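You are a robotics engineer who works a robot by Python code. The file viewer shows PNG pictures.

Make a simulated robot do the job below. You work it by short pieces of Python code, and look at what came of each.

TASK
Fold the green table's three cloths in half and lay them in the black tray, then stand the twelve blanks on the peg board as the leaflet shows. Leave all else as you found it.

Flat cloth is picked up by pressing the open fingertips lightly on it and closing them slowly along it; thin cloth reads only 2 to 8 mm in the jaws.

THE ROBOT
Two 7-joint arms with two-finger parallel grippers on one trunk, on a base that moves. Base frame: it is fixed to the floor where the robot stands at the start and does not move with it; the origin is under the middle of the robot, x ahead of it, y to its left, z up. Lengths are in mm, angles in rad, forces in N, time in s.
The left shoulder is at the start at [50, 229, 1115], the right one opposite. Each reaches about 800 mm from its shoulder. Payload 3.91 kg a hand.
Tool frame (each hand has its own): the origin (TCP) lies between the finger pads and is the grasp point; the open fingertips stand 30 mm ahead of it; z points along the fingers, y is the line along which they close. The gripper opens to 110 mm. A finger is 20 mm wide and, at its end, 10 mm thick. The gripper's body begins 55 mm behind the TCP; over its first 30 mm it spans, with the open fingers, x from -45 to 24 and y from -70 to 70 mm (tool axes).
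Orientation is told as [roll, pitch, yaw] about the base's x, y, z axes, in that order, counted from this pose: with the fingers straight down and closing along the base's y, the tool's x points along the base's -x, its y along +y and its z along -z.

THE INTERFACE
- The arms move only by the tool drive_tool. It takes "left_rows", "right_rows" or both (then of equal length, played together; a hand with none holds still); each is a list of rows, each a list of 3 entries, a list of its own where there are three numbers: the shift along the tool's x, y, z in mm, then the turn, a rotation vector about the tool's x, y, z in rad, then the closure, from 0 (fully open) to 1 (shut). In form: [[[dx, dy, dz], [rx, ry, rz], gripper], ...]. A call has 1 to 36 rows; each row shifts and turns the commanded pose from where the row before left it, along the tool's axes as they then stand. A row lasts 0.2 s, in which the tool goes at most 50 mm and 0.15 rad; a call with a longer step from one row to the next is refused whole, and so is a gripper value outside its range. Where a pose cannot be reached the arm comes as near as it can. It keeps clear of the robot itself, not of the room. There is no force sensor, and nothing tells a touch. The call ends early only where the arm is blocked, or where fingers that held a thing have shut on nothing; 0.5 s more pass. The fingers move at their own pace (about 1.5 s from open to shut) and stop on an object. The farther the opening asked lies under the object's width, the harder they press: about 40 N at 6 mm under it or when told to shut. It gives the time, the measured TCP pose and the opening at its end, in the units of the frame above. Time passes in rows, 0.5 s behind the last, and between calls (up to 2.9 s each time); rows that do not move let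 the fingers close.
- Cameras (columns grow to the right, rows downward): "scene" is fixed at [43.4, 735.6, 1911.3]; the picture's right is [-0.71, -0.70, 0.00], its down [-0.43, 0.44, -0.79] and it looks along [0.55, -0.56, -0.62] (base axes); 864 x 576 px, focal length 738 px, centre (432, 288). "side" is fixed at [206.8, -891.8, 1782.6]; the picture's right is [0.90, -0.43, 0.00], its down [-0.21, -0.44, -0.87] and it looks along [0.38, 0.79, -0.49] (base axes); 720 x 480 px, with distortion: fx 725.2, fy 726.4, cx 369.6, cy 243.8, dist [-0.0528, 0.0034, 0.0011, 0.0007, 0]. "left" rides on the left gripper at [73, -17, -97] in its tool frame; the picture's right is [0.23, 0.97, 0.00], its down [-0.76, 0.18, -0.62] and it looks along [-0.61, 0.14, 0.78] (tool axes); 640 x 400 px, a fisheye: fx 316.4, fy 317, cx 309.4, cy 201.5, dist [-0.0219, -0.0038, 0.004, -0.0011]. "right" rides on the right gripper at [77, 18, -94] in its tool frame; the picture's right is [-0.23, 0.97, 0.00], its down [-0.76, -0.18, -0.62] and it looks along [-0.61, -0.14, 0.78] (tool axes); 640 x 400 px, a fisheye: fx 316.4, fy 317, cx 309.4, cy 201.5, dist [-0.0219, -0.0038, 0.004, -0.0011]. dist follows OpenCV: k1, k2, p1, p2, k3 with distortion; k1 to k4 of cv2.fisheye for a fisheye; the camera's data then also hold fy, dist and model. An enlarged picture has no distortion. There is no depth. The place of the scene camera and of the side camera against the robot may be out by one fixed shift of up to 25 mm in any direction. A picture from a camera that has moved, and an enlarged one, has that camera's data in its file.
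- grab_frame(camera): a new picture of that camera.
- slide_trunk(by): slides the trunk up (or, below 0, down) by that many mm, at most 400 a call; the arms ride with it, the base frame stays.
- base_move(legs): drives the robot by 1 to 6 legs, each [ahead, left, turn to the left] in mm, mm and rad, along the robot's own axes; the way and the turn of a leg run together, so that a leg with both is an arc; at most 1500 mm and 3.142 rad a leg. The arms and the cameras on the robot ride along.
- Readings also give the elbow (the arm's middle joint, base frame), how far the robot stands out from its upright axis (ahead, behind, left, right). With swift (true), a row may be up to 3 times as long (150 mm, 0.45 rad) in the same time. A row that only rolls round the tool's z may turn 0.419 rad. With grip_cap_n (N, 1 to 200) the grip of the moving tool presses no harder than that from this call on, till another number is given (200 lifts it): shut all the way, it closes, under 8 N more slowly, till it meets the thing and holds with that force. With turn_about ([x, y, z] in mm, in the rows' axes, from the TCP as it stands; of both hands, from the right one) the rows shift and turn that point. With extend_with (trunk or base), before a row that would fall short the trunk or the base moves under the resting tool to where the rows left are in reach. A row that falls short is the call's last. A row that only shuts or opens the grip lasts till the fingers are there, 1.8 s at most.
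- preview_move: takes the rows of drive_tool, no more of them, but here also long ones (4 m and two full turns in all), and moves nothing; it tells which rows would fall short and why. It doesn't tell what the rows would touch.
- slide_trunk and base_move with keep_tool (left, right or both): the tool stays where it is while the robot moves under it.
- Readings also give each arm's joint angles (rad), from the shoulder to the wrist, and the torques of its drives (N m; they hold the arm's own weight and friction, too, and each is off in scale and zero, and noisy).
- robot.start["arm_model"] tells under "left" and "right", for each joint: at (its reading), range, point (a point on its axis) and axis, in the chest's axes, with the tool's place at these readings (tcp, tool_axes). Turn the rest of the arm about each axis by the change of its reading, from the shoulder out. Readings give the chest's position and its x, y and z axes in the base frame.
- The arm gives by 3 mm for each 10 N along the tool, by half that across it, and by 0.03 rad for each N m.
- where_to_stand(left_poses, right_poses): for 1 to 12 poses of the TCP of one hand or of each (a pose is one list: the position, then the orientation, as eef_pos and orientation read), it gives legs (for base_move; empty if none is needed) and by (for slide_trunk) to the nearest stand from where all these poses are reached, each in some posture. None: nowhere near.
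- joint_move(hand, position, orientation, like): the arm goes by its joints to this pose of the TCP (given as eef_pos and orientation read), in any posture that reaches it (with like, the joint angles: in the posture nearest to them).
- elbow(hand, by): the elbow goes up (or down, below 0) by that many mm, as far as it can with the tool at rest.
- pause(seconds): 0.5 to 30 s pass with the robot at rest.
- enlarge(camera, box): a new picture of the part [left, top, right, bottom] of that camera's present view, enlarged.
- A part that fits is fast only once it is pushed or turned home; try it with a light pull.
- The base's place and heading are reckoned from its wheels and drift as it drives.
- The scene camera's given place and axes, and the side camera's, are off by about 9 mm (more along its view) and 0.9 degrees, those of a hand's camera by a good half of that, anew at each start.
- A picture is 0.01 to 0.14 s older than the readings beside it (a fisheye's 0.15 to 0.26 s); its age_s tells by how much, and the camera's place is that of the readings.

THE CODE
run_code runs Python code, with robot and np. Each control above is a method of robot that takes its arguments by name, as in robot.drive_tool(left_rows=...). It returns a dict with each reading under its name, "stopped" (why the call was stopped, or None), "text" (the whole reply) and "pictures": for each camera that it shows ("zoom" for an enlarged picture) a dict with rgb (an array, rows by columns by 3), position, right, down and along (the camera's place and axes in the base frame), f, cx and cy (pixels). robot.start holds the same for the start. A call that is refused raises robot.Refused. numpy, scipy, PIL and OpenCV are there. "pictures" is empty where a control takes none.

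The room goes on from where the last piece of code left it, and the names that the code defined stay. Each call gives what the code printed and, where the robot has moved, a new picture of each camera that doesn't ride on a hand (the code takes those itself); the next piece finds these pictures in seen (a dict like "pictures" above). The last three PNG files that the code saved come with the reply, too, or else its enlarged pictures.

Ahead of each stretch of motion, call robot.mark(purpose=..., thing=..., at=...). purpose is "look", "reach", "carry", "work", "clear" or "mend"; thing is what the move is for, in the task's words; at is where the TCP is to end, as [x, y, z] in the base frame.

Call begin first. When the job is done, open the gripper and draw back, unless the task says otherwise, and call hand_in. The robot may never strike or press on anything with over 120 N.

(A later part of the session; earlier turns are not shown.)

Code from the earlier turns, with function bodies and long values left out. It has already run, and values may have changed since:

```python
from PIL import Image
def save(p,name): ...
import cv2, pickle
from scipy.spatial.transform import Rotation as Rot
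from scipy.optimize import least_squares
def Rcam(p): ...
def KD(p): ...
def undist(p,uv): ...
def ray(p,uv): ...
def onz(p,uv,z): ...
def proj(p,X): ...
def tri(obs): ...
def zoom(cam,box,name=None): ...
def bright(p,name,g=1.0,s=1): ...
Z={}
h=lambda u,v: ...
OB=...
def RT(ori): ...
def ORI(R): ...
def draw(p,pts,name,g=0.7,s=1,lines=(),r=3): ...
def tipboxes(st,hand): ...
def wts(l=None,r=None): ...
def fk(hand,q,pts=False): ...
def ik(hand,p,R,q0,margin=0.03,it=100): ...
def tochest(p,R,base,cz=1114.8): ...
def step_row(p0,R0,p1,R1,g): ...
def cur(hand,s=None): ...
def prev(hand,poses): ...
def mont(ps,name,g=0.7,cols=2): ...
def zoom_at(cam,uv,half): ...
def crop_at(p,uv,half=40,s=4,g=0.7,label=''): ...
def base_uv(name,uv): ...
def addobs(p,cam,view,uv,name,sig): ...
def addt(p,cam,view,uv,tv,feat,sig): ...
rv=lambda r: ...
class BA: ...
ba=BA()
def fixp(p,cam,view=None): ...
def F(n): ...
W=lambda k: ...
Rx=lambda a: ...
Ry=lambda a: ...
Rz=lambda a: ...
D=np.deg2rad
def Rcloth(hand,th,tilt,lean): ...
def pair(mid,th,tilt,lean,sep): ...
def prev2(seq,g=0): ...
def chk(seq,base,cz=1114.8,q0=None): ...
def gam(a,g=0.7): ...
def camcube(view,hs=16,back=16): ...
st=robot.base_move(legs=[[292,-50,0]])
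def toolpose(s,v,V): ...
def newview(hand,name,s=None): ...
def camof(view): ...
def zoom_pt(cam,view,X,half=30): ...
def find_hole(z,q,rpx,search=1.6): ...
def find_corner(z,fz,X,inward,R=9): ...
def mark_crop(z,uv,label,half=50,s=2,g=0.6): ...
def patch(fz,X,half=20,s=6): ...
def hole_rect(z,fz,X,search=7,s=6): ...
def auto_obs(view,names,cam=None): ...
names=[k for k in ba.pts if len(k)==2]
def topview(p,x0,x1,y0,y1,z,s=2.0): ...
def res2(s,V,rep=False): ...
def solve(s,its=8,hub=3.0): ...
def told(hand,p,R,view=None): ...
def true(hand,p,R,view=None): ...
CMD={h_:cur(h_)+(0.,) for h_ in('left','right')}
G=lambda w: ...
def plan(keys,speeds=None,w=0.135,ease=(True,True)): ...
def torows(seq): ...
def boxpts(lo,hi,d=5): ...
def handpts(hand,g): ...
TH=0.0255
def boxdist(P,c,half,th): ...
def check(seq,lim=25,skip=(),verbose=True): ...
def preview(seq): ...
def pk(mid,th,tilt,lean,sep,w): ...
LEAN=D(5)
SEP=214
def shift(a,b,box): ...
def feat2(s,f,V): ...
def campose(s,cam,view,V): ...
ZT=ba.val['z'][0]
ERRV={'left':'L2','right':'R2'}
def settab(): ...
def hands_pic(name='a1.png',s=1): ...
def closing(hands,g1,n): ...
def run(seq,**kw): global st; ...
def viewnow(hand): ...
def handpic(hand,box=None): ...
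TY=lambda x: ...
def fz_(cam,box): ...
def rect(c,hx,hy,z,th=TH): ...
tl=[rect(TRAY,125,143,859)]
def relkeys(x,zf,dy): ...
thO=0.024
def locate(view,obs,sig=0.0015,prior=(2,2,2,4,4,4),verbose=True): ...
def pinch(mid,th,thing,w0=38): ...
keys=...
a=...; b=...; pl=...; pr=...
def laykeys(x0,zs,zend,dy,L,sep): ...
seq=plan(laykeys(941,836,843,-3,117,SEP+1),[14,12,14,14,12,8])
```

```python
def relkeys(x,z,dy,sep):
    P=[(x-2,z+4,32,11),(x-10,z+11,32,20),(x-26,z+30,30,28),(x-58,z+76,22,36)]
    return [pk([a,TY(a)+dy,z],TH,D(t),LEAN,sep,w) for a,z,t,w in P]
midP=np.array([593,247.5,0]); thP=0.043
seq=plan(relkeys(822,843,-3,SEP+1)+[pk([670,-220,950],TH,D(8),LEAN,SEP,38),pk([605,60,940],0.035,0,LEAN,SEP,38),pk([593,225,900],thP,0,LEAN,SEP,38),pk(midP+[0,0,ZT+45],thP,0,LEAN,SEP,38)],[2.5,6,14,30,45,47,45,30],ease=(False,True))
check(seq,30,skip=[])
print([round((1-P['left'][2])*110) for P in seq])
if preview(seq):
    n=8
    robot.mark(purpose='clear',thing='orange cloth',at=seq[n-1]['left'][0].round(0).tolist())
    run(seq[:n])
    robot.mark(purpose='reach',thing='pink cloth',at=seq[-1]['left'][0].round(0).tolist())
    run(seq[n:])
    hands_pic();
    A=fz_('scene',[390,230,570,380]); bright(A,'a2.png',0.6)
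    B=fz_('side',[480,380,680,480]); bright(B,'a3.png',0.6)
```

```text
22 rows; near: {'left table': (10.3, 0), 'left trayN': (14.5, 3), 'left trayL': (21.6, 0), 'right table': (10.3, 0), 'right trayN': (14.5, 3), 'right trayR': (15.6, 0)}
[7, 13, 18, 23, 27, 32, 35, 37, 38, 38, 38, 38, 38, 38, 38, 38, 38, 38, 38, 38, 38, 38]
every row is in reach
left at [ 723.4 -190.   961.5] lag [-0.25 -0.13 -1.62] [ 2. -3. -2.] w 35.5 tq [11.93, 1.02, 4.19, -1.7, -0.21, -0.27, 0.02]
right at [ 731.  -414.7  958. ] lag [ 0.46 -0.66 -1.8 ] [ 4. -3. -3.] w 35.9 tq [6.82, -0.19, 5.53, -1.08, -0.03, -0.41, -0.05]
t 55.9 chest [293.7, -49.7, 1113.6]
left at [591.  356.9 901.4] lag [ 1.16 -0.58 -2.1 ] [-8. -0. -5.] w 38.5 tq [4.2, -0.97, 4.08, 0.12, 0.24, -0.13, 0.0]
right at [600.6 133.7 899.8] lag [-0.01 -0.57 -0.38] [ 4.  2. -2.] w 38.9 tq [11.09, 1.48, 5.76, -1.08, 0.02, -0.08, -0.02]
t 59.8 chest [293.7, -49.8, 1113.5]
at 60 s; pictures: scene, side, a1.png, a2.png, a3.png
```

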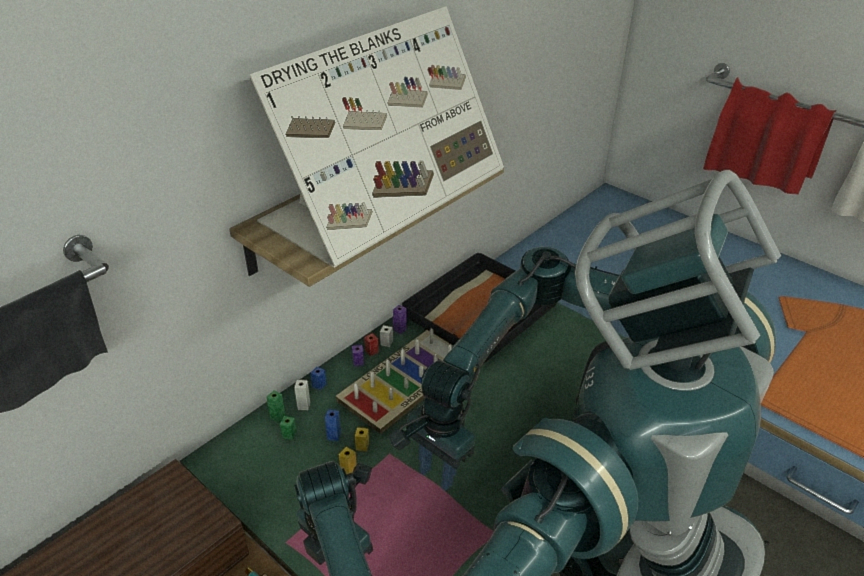

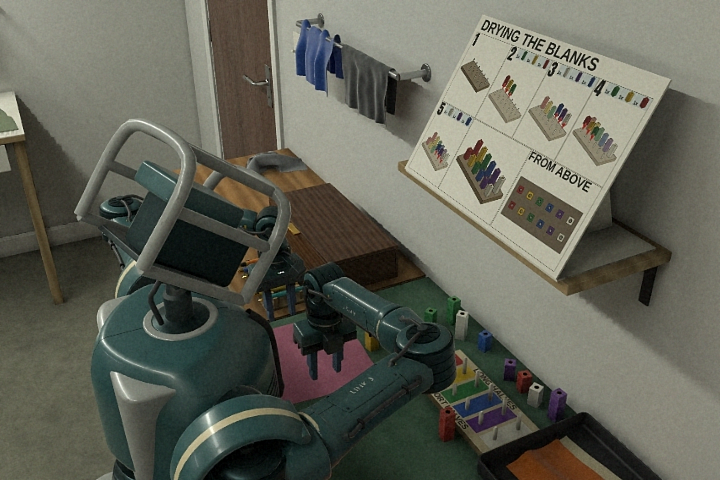

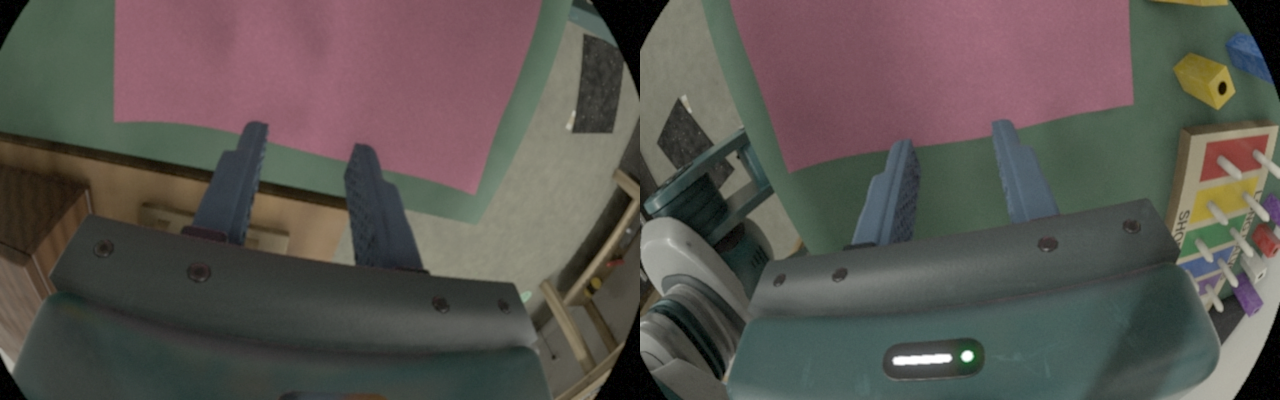

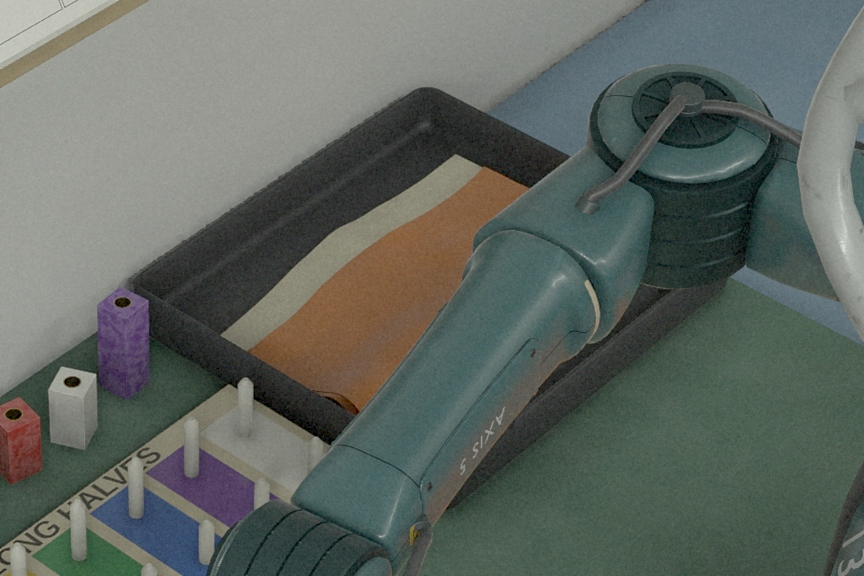

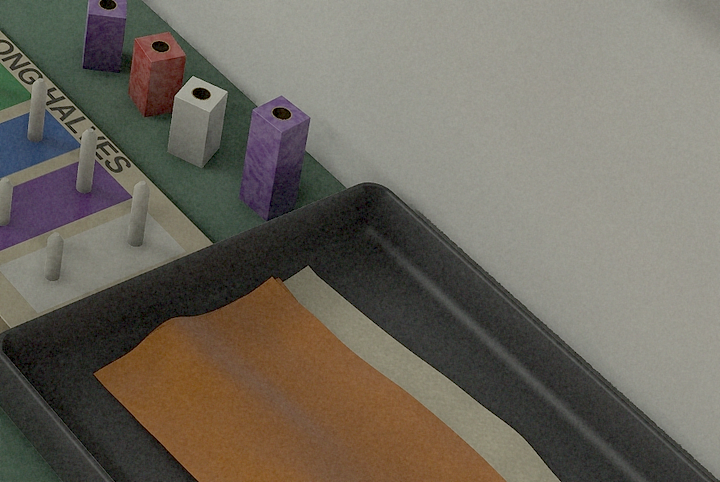

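```python
vl=viewnow('left'); vr=viewnow('right')
o1,i1=auto_obs(vl,['pink_FL','pink_NL']); o2,i2=auto_obs(vr,['pink_FR','pink_NR','yS'])
mont(i1+i2,'a2.png',cols=5)
locate(vl,[(z,uv,W(k)) for z,_,_,uv,k in o1]); locate(vr,[(z,uv,W(k)) for z,_,_,uv,k in o2])
print([ (k,W(k)) for k in('pink_FL','pink_NL','pink_FR','pink_NR')])
zl=zoom('left',[100,0,540,220]); zr=zoom('right',[100,0,540,220])
mont([gam(topview(fixp(zl,'left',vl),450,750,270,420,ZT+1.5,3)),gam(topview(fixp(zr,'right',vr),450,750,80,230,ZT+1.5,3))],'a1.png')
print('orange in tray',onz(B,[(275,278)],838),onz(B,[(94,374)],833))
```

```text
R16 yS 4.49 [-3.76  4.09] 0.04
L15 err [ 1.08  2.42 -3.24 -1.27 -0.66  2.45] sd [0.64 0.4  0.42] res [0.2 0.2]
R16 err [ 2.54 -0.43  1.82 -1.06 -3.36  0.49] sd [0.68 0.35 0.35] res [0.7 0.3 0.3]
[('pink_FL', array([712.46, 380.79, 829.97])), ('pink_NL', array([460.16, 372.57, 828.77])), ('pink_FR', array([723.04, 131.72, 828.63])), ('pink_NR', array([471.14, 123.01, 828.92]))]
orange in tray [[ 920.   -179.79  838.  ]] [[ 803.41 -188.92  833.  ]]
at 60 s; pictures: a2.png, a1.png
```

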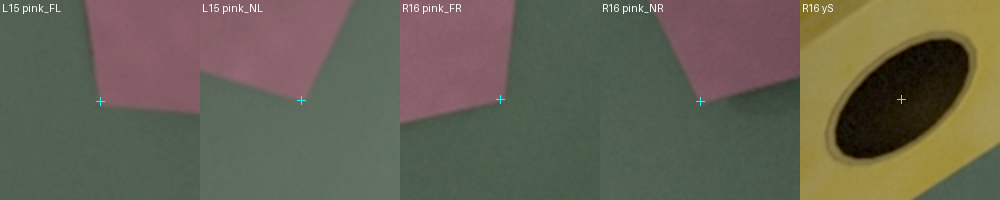

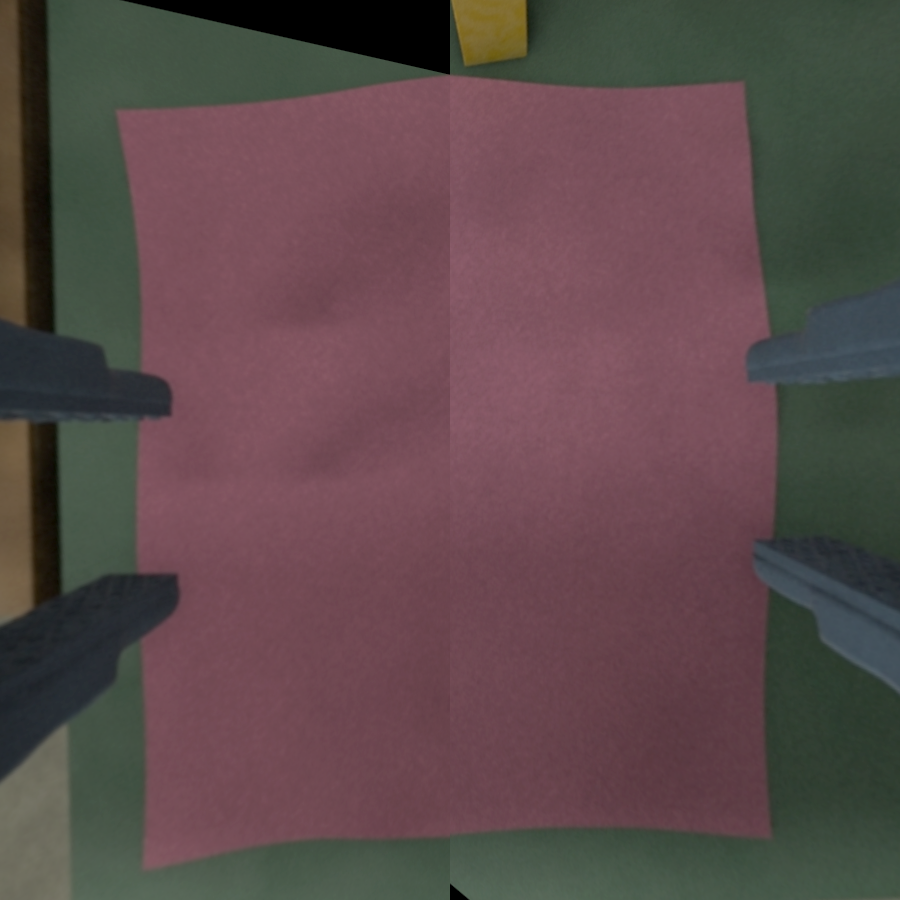

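```python
midP=np.array([593,247.5,0]); thP=0.041
seq=plan([pk(midP+[0,0,838],thP,0,LEAN,SEP,38),pk(midP+[0,0,828.3],thP,0,LEAN,SEP,38)],[14,5])
check(seq,15,skip=['table'])
if preview(seq):
    robot.mark(purpose='reach',thing='pink cloth',at=seq[-1]['left'][0].round(0).tolist()); run(seq)
    lag=[cur(h_)[0][2]-CMD[h_][0][2] for h_ in CMD]; print(lag)
    if 1.8<min(lag) and max(lag)<7:
        robot.mark(purpose='work',thing='pink cloth',at=seq[-1]['left'][0].round(0).tolist())
        ws=[29,20,11,0,0]; zs=[827.6,827.0,827.6,828.6,829.6]
        run([pk(midP+[0,0,z],thP,0,LEAN,SEP,w) for w,z in zip(ws,zs)])
        if st['stopped']:
            w0=min(st['left_gripper_width'],st['right_gripper_width'])
            ws=list(np.arange(w0-4,4,-6.))+[0,0]; zs=np.interp(np.arange(len(ws)),[0,1,len(ws)-2,len(ws)-1],[829.2,827.8,827.8,829.5])
            run([pk(midP+[0,0,z],thP,0,LEAN,SEP,w) for w,z in zip(ws,zs)])
pl=handpic('left'); pr=handpic('right'); mont([pl,pr],'a1.png',0.65)
mont([zoom('left',[230,20,410,200]),zoom('right',[220,20,400,200])],'a2.png',0.6)
```

```text
6 rows; near: {}
every row is in reach
left at [591.4 353.5 863.6] lag [ 1.31 -0.78  2.17] [-0. -1. -1.] w 37.4 tq [1.49, -0.86, 2.04, 0.0, 0.0, -0.43, -0.01]
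right at [596.2 137.6 859.6] lag [-0.91 -0.47  3.24] [ 4. -2. -0.] w 36.3 tq [8.97, 0.87, 3.08, -0.92, -0.15, 0.08, -0.01]
t 61.5 chest [292.8, -50.6, 1113.9]
[np.float64(2.1718670958993016), np.float64(3.2386058007044767)]
STOPPED stopped in row 2 (left hand): the held thing left the tool; the commanded pose is now the measured one | stopped in row 2 (left hand): the held thing left the tool; the commanded pose is now the measured one
left at [592.6 353.6 864. ] lag [ 2.51 -0.68  1.27] [ 3. -5.  1.] w 19.8 tq [2.98, 0.21, 3.31, -0.17, -0.11, -0.27, -0.08]
right at [597.4 138.1 859.8] lag [0.29 0.03 2.14] [2. 4. 0.] w 19.9 tq [9.36, 0.24, 4.69, -1.46, -0.18, -0.44, -0.09]
t 63.1 chest [293.2, -50.1, 1113.2]
left at [590.1 354.1 863.8] lag [ 0.01 -0.18  1.17] [-3. -3.  0.] w 2.2 tq [2.81, 0.58, 2.97, -0.56, -0.24, 0.0, -0.06]
right at [596.2 138.1 859.2] lag [-0.91  0.03  1.64] [4. 1. 1.] w 1.9 tq [9.58, 0.02, 3.7, -1.47, -0.26, -0.22, -0.01]
t 68.9 chest [292.8, -50.6, 1113.5]
at 69 s; pictures: scene, side, a1.png, a2.png
```

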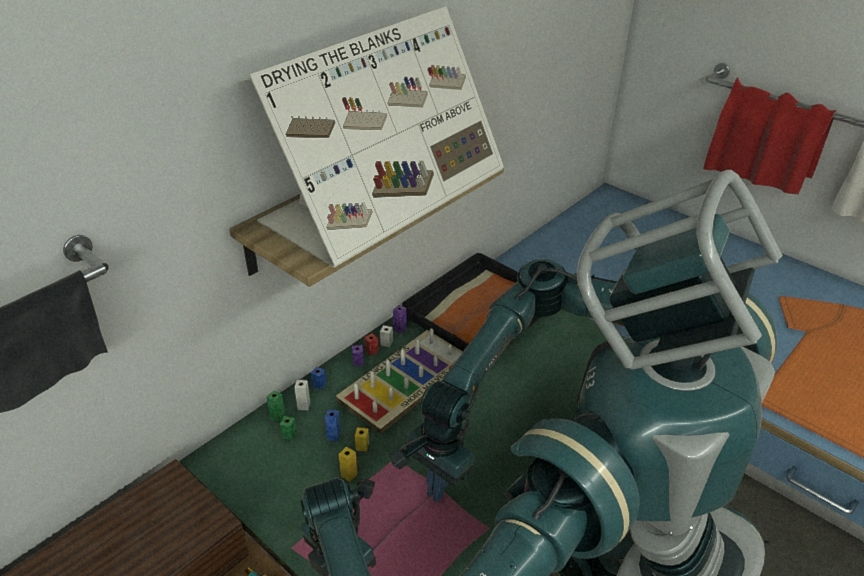

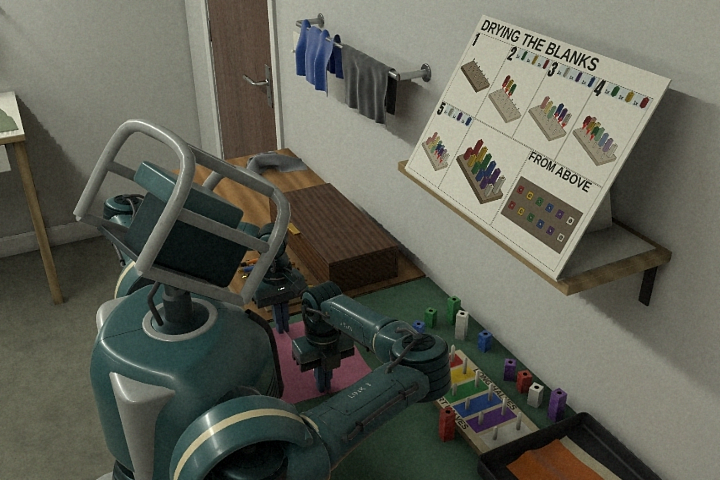

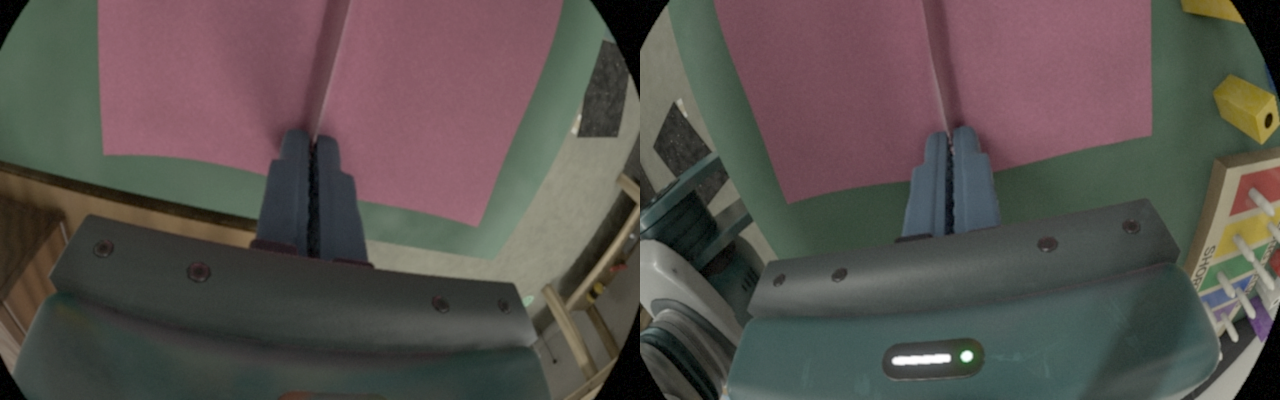

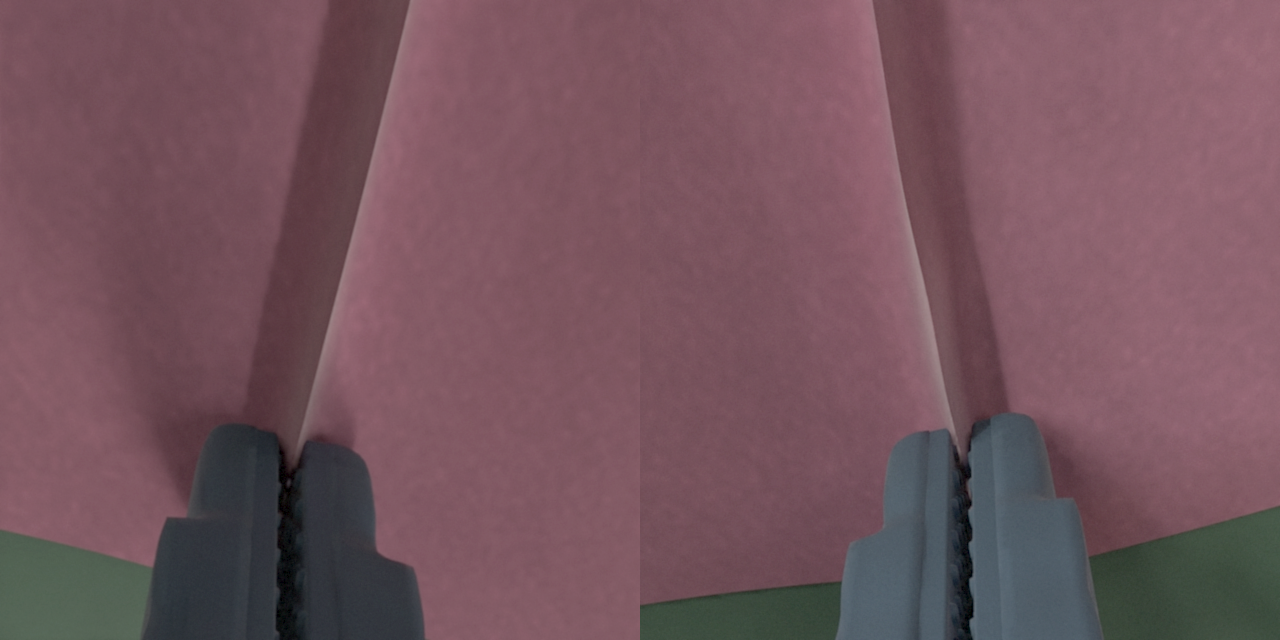

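```python
print('FL',onz(pl,(104,155),828.7),'NL',onz(pl,(479,226),828.7),'FR',onz(pr,(1152-640,135),828.7),'NR',onz(pr,(786-640,204),828.7))
for h_ in CMD:
    p,R=true(h_,*cur(h_)); print(h_,p+30*R[:,2])
def blend_err(hand,va,vb,t):
    n='b_'+hand; ba.val['v_'+n]=(1-t)*ba.val['v_'+va]+t*ba.val['v_'+vb]; return n
def pk2(t,mid,th,tilt,lean,sep,w):
    out={}
    for h_,v in pair(mid,th,tilt,lean,sep).items():
        out[h_]=told(h_,*v,view=blend_err(h_,ERRV[h_],{'left':'L9','right':'R10'}[h_],t))+(G(w),)
    return out
keys=[pk2(0,[593,247.5,900],thP,0,LEAN,SEP,0),pk2(0.1,[596,205,968],thP,0,LEAN,SEP+1,0),pk2(0.5,[610,-20,992],0.03,0,LEAN,SEP+1,0),pk2(.9,[665,-245,996],TH,D(8),LEAN,SEP+1,0),pk2(1,[780,TY(780)-3,994],TH,D(29),LEAN,SEP+1,0),pk2(1,[926,TY(926)-3,985],TH,D(52),LEAN,SEP+1,0)]
seq=plan(keys,[20,28,42,42,36,28])
check(seq,40,skip=['table'])
if preview(seq):
    robot.mark(purpose='carry',thing='pink cloth',at=seq[-1]['left'][0].round(0).tolist())
    run(seq); ERRV={'left':'L9','right':'R10'}
    pl=handpic('left'); pr=handpic('right'); mont([pl,pr],'a1.png',0.65)
    a=fz_('scene',[370,170,610,380]); b=fz_('side',[480,280,720,480]); bright(a,'a2.png',0.6); bright(b,'a3.png',0.6)
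```

```text
FL [696.98 382.11 828.7 ] NL [474.63 372.24 828.7 ] FR [709.24 132.23 828.7 ] NR [483.98 123.25 828.7 ]
left [588.71 354.14 830.68]
right [596.45 140.73 831.15]
28 rows; near: {'hands': (35.0, 3)}
every row is in reach
left at [ 897.4 -202.3 1006.6] lag [-2.51 -2.68  1.9 ] [-13.   2. -10.] w 2.2 tq [13.71, 2.97, 2.58, -4.48, -0.56, 0.32, 0.02]
right at [ 907.3 -424.3  998.9] lag [ 0.42 -0.34 -2.48] [0. 5. 6.] w 1.9 tq [10.52, 3.5, 6.16, -2.41, -0.83, -0.44, -0.01]
t 74.9 chest [293.7, -49.6, 1113.5]
at 76 s; pictures: scene, side, a1.png, a2.png, a3.png
```

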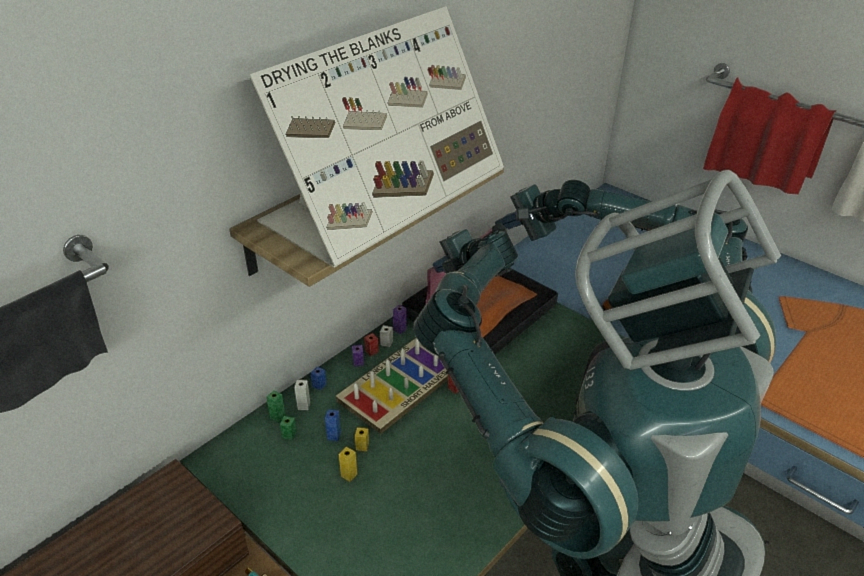

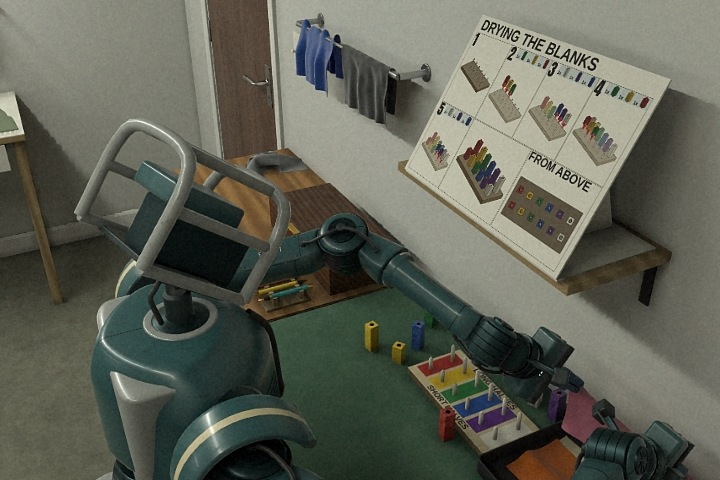

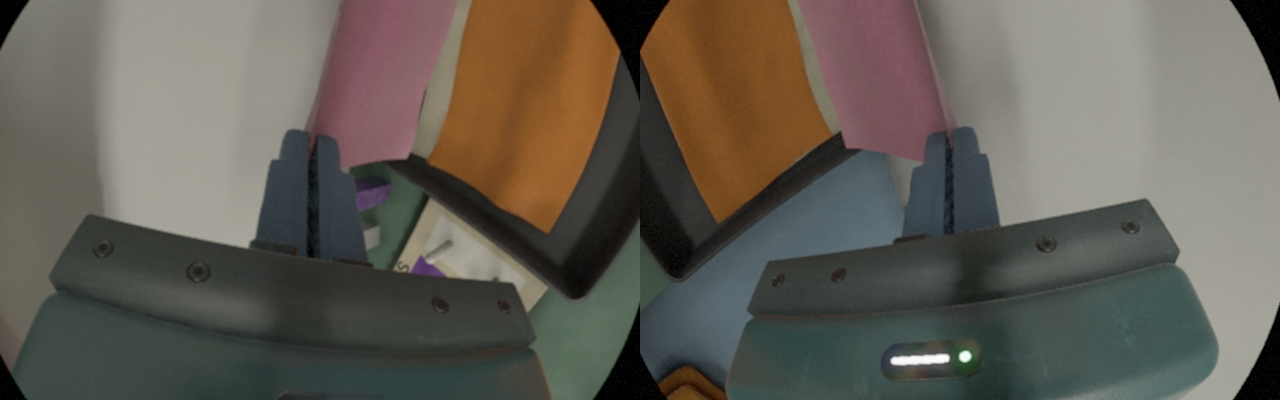

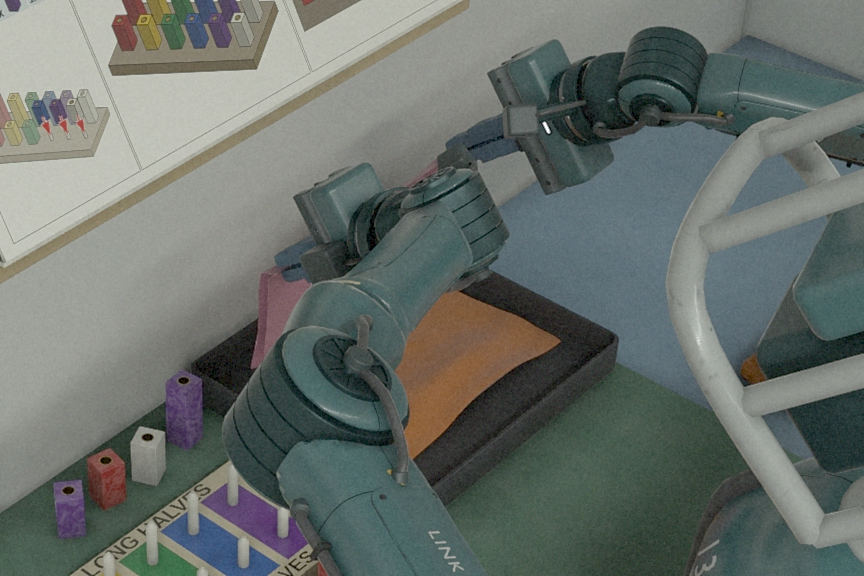

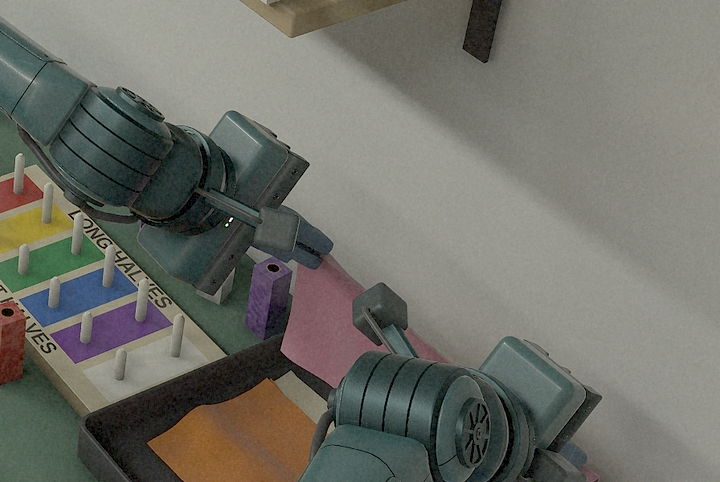

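```python
X,e=tri([(b,(281,350)),(pl,(408,159))]); print(X,e,'right corner',onz(pr,(847-640,148),X[2]))
HIST={'left':[],'right':[]}
def resync(hand):
    "free air only: fit the rigid offset between my tracked command and the readings"
    HIST[hand].append((CMD[hand][0].copy(),CMD[hand][1].copy())+cur(hand)); H=HIST[hand]; c=CMD[hand][0].copy(); n=len(H)
    def f(x):
        Q=rv(x[3:]*1e-3); r=[]
        for i,(p,R,pm,Rm) in enumerate(H):
            w=0.85**(n-1-i)
            r+=[w*(Q@(p-c)+c+x[:3]-pm)/0.6,w*Rot.from_matrix(Q@R@Rm.T).as_rotvec()/0.004]
        return np.concatenate(r)
    x=least_squares(f,np.zeros(6)).x; Q=rv(x[3:]*1e-3)
    HIST[hand]=[(Q@(p-c)+c+x[:3],Q@R,pm,Rm) for p,R,pm,Rm in H]
    CMD[hand]=(c+x[:3],Q@CMD[hand][1],CMD[hand][2]); return x
for h_ in CMD: print(resync(h_))
seq=plan(laykeys(927,840,848,-2,116,SEP+1),[14,12,14,14,12,8])
check(seq,20,skip=[])
if abs(X[1]+182)<8 and preview(seq):
    robot.mark(purpose='carry',thing='pink cloth',at=seq[-1]['left'][0].round(0).tolist())
    run(seq)
    hands_pic();
    bright(zoom('scene',[390,230,570,380]),'a2.png',0.6)
    bright(zoom('side',[480,380,680,480]),'a3.png',0.6)
```

```text
[ 933.44 -177.03  859.14] [2.45 2.45] right corner [ 934.21 -431.24  859.14]
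[ -2.51  -2.68   1.9  -13.08   1.77 -10.1 ]
[ 0.42 -0.34 -2.48  0.09  5.07  6.09]
16 rows; near: {'right trayR': (17.0, 15), 'left table': (14.6, 15), 'right table': (14.6, 15)}
every row is in reach
left at [ 791.  -201.8  874.9] lag [ 0.38 -0.64  0.26] [ 1. -6.  5.] w 2.2 tq [13.08, 2.67, 2.78, -2.63, -0.18, 0.68, 0.02]
right at [ 798.  -424.5  871.3] lag [ 0.42  1.   -0.02] [  0. -11.   1.] w 1.8 tq [8.28, 5.07, 5.69, -2.96, -0.84, 0.14, -0.04]
t 80.2 chest [293.6, -49.6, 1113.3]
at 80 s; pictures: scene, side, a1.png, a2.png, a3.png
```

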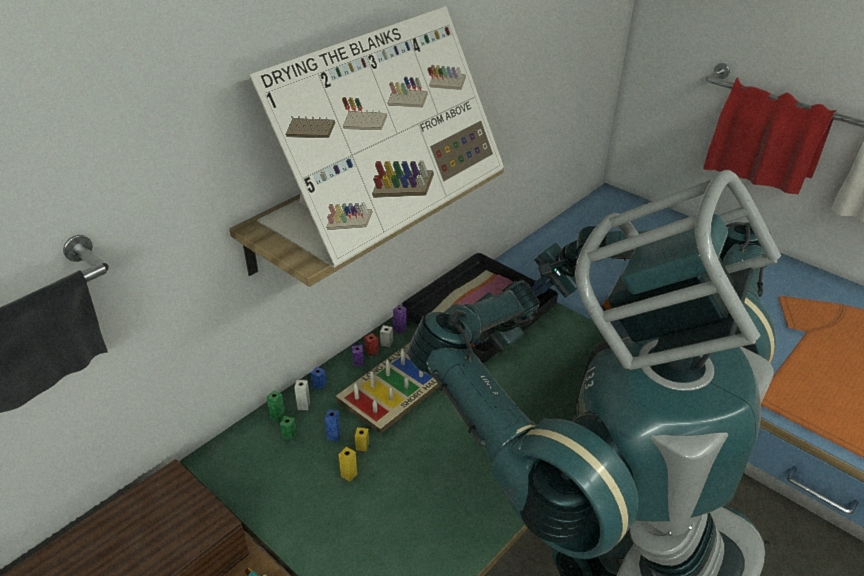

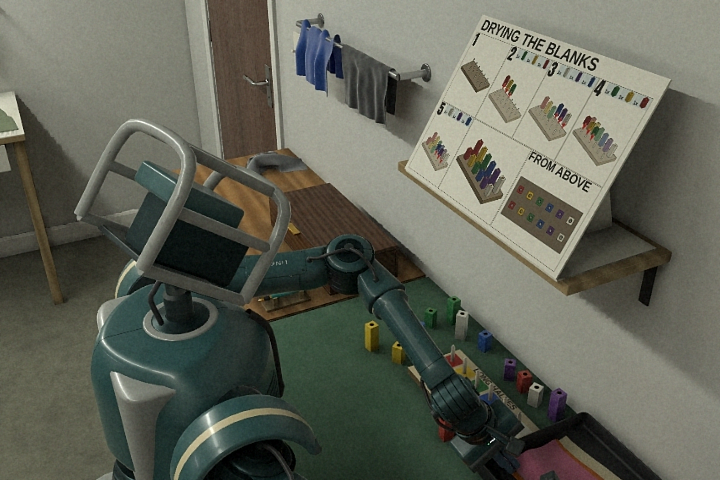

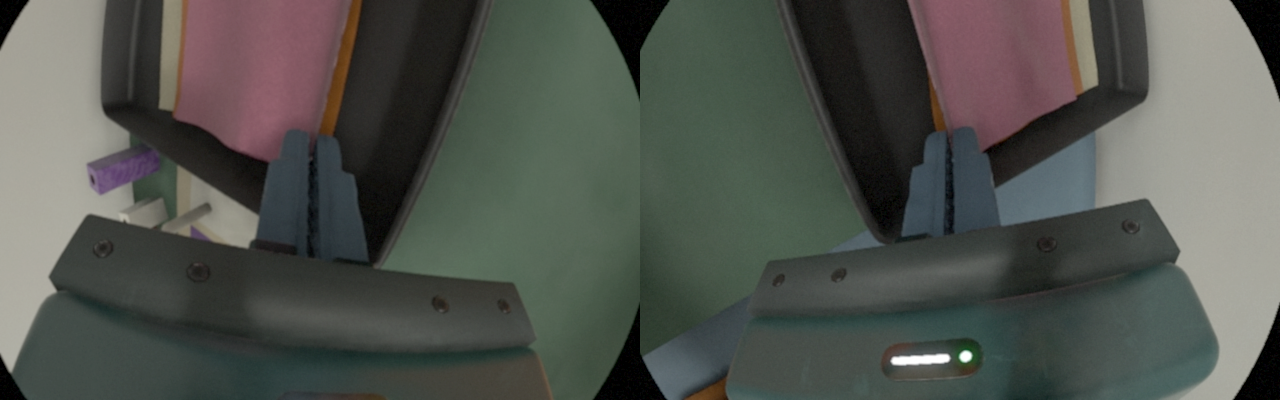

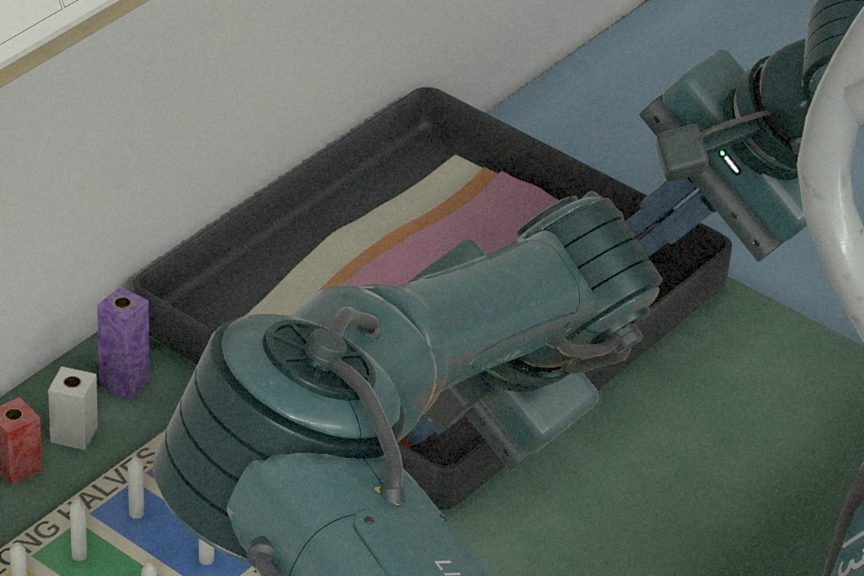

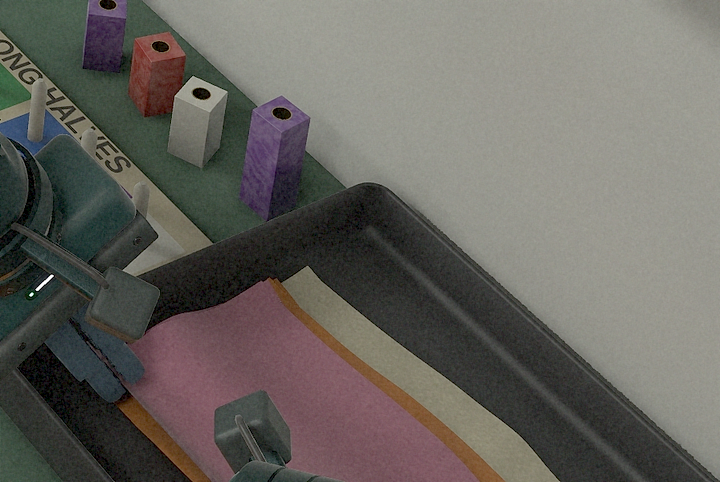

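```python
from scipy.ndimage import map_coordinates
ZT=ba.val['z'][0]; ZB_=ba.val['z'][5]; HL=ba.val['z'][1]-ZT; HS=ba.val['z'][2]-ZT; print(ZT,ZB_,HL,HS)
HGT=lambda k:HL if k[1]=='L' else HS
def box_edges(top,R,s,hgt,cam):
    C=np.array([[1,1],[-1,1],[-1,-1],[1,-1]])*s/2; T=np.array([top+R@[a,b,0] for a,b in C]); Bm=T-R[:,2]*hgt
    vis=[]; E=[]
    for i in range(4):
        n=R@np.r_[(C[i]+C[(i+1)%4])/s,0]; vis.append(n@(cam-(T[i]+T[(i+1)%4])/2)>0)
    for i in range(4):
        j=(i+1)%4; E.append((T[i],T[j]))
        if vis[i]: E.append((Bm[i],Bm[j]))
        if vis[i] or vis[i-1]: E.append((T[i],Bm[i]))
    return E
def edge_score(p,img,E,n=14,d=1.5):
    t=np.linspace(.12,.88,n)[:,None]; sc=0
    for a_,b_ in E:
        uv=proj(p,a_+(b_-a_)*t); dd=uv[-1]-uv[0]; L=np.linalg.norm(dd)+1e-9; nn=np.array([-dd[1],dd[0]])/L*d
        g=np.stack([map_coordinates(img[...,c],(uv+nn)[:,::-1].T,order=1,mode='nearest')-map_coordinates(img[...,c],(uv-nn)[:,::-1].T,order=1,mode='nearest') for c in range(3)],1)
        sc+=np.sqrt(np.linalg.norm(g.mean(0)))*np.sqrt(L)
    return sc
prep=lambda p:cv2.GaussianBlur(np.sqrt(p['rgb'].astype(np.float32)),(0,0),0.9)
PP={n:(F(n),prep(Z[n])) for n in('sc_left','sd_left','sc_board','sd_board')}
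YAW={}; ims=[]
for k in names:
    ps=[PP[n] for n,_ in OB[k]]; best=(-1,)
    for s in(21,21.5,22,22.5,23):
        for y in np.arange(-45,45,1.0 if s==22 else 3.0):
            sc=sum(edge_score(p,im,box_edges(W(k),Rz(D(y)),s,HGT(k),p['position'])) for p,im in ps)
            if sc>best[0]: best=(sc,y,s)
    y0=best[1]
    for s in(21,21.5,22,22.5,23):
        for y in np.arange(y0-3,y0+3,0.5):
            sc=sum(edge_score(p,im,box_edges(W(k),Rz(D(y)),s,HGT(k),p['position'])) for p,im in ps)
            if sc>best[0]: best=(sc,y,s)
    YAW[k]=best[1]; print(k,W(k),best[1:])
    for p,_ in ps:
        draw(p,[],'t.png',lines=[list(e) for e in box_edges(W(k),Rz(D(best[1])),best[2],HGT(k),p['position'])]); u,v=proj(p,W(k)-[0,0,HGT(k)/2])
        ims.append(Image.open('t.png').crop((int(u)-60,int(v)-85,int(u)+60,int(v)+85)).resize((180,255)))
mont(ims,'a1.png',cols=8)
P=np.array([W('peg_'+c+'L') for c in 'rygbpw']); Q=np.array([W('peg_'+c+'S') for c in 'rygbpw']); print('board yaw',np.arctan2(P[-1,0]-P[0,0],P[0,1]-P[-1,1]),np.arctan2(Q[-1,0]-Q[0,0],Q[0,1]-Q[-1,1])); print(P,Q)
```

```text
827.3178148190772 841.7388377221768 62.14337232168134 40.07963247705629
bL [829.83 175.6  889.49] (np.float64(34.5), 21)
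bS [954.83 109.17 867.39] (np.float64(12.5), 21)
gL [945.02 221.31 889.44] (np.float64(10.0), 21)
gS [893.38 232.92 867.41] (np.float64(32.0), 21)
pL [ 958.85 -125.47  889.44] (np.float64(6.5), 21)
pS [947.26   8.77 867.38] (np.float64(-37.0), 21.5)
rL [748.38 -78.18 889.49] (np.float64(-3.0), 21)
rS [951.94 -34.   867.38] (np.float64(-10.5), 21)
wL [932.06 166.9  889.42] (np.float64(40.0), 21)
wS [948.55 -75.33 867.35] (np.float64(26.0), 21)
yL [740.74 216.13 889.5 ] (np.float64(9.5), 21)
yS [772.84 154.74 867.48] (np.float64(36.5), 21)
board yaw 0.02761232286739546 0.02606828475543263
[[ 861.1    87.77  884.47]
 [ 862.51   43.57  884.41]
 [ 863.73    0.48  884.44]
 [ 864.51  -43.32  884.42]
 [ 865.57  -87.25  884.48]
 [ 867.14 -131.11  884.39]] [[ 809.42   86.8   872.58]
 [ 810.46   42.63  872.69]
 [ 811.94   -1.21  872.6 ]
 [ 812.88  -45.13  872.65]
 [ 813.81  -88.74  872.63]
 [ 815.15 -133.    872.56]]
at 80 s; pictures: t.png, a1.png
```

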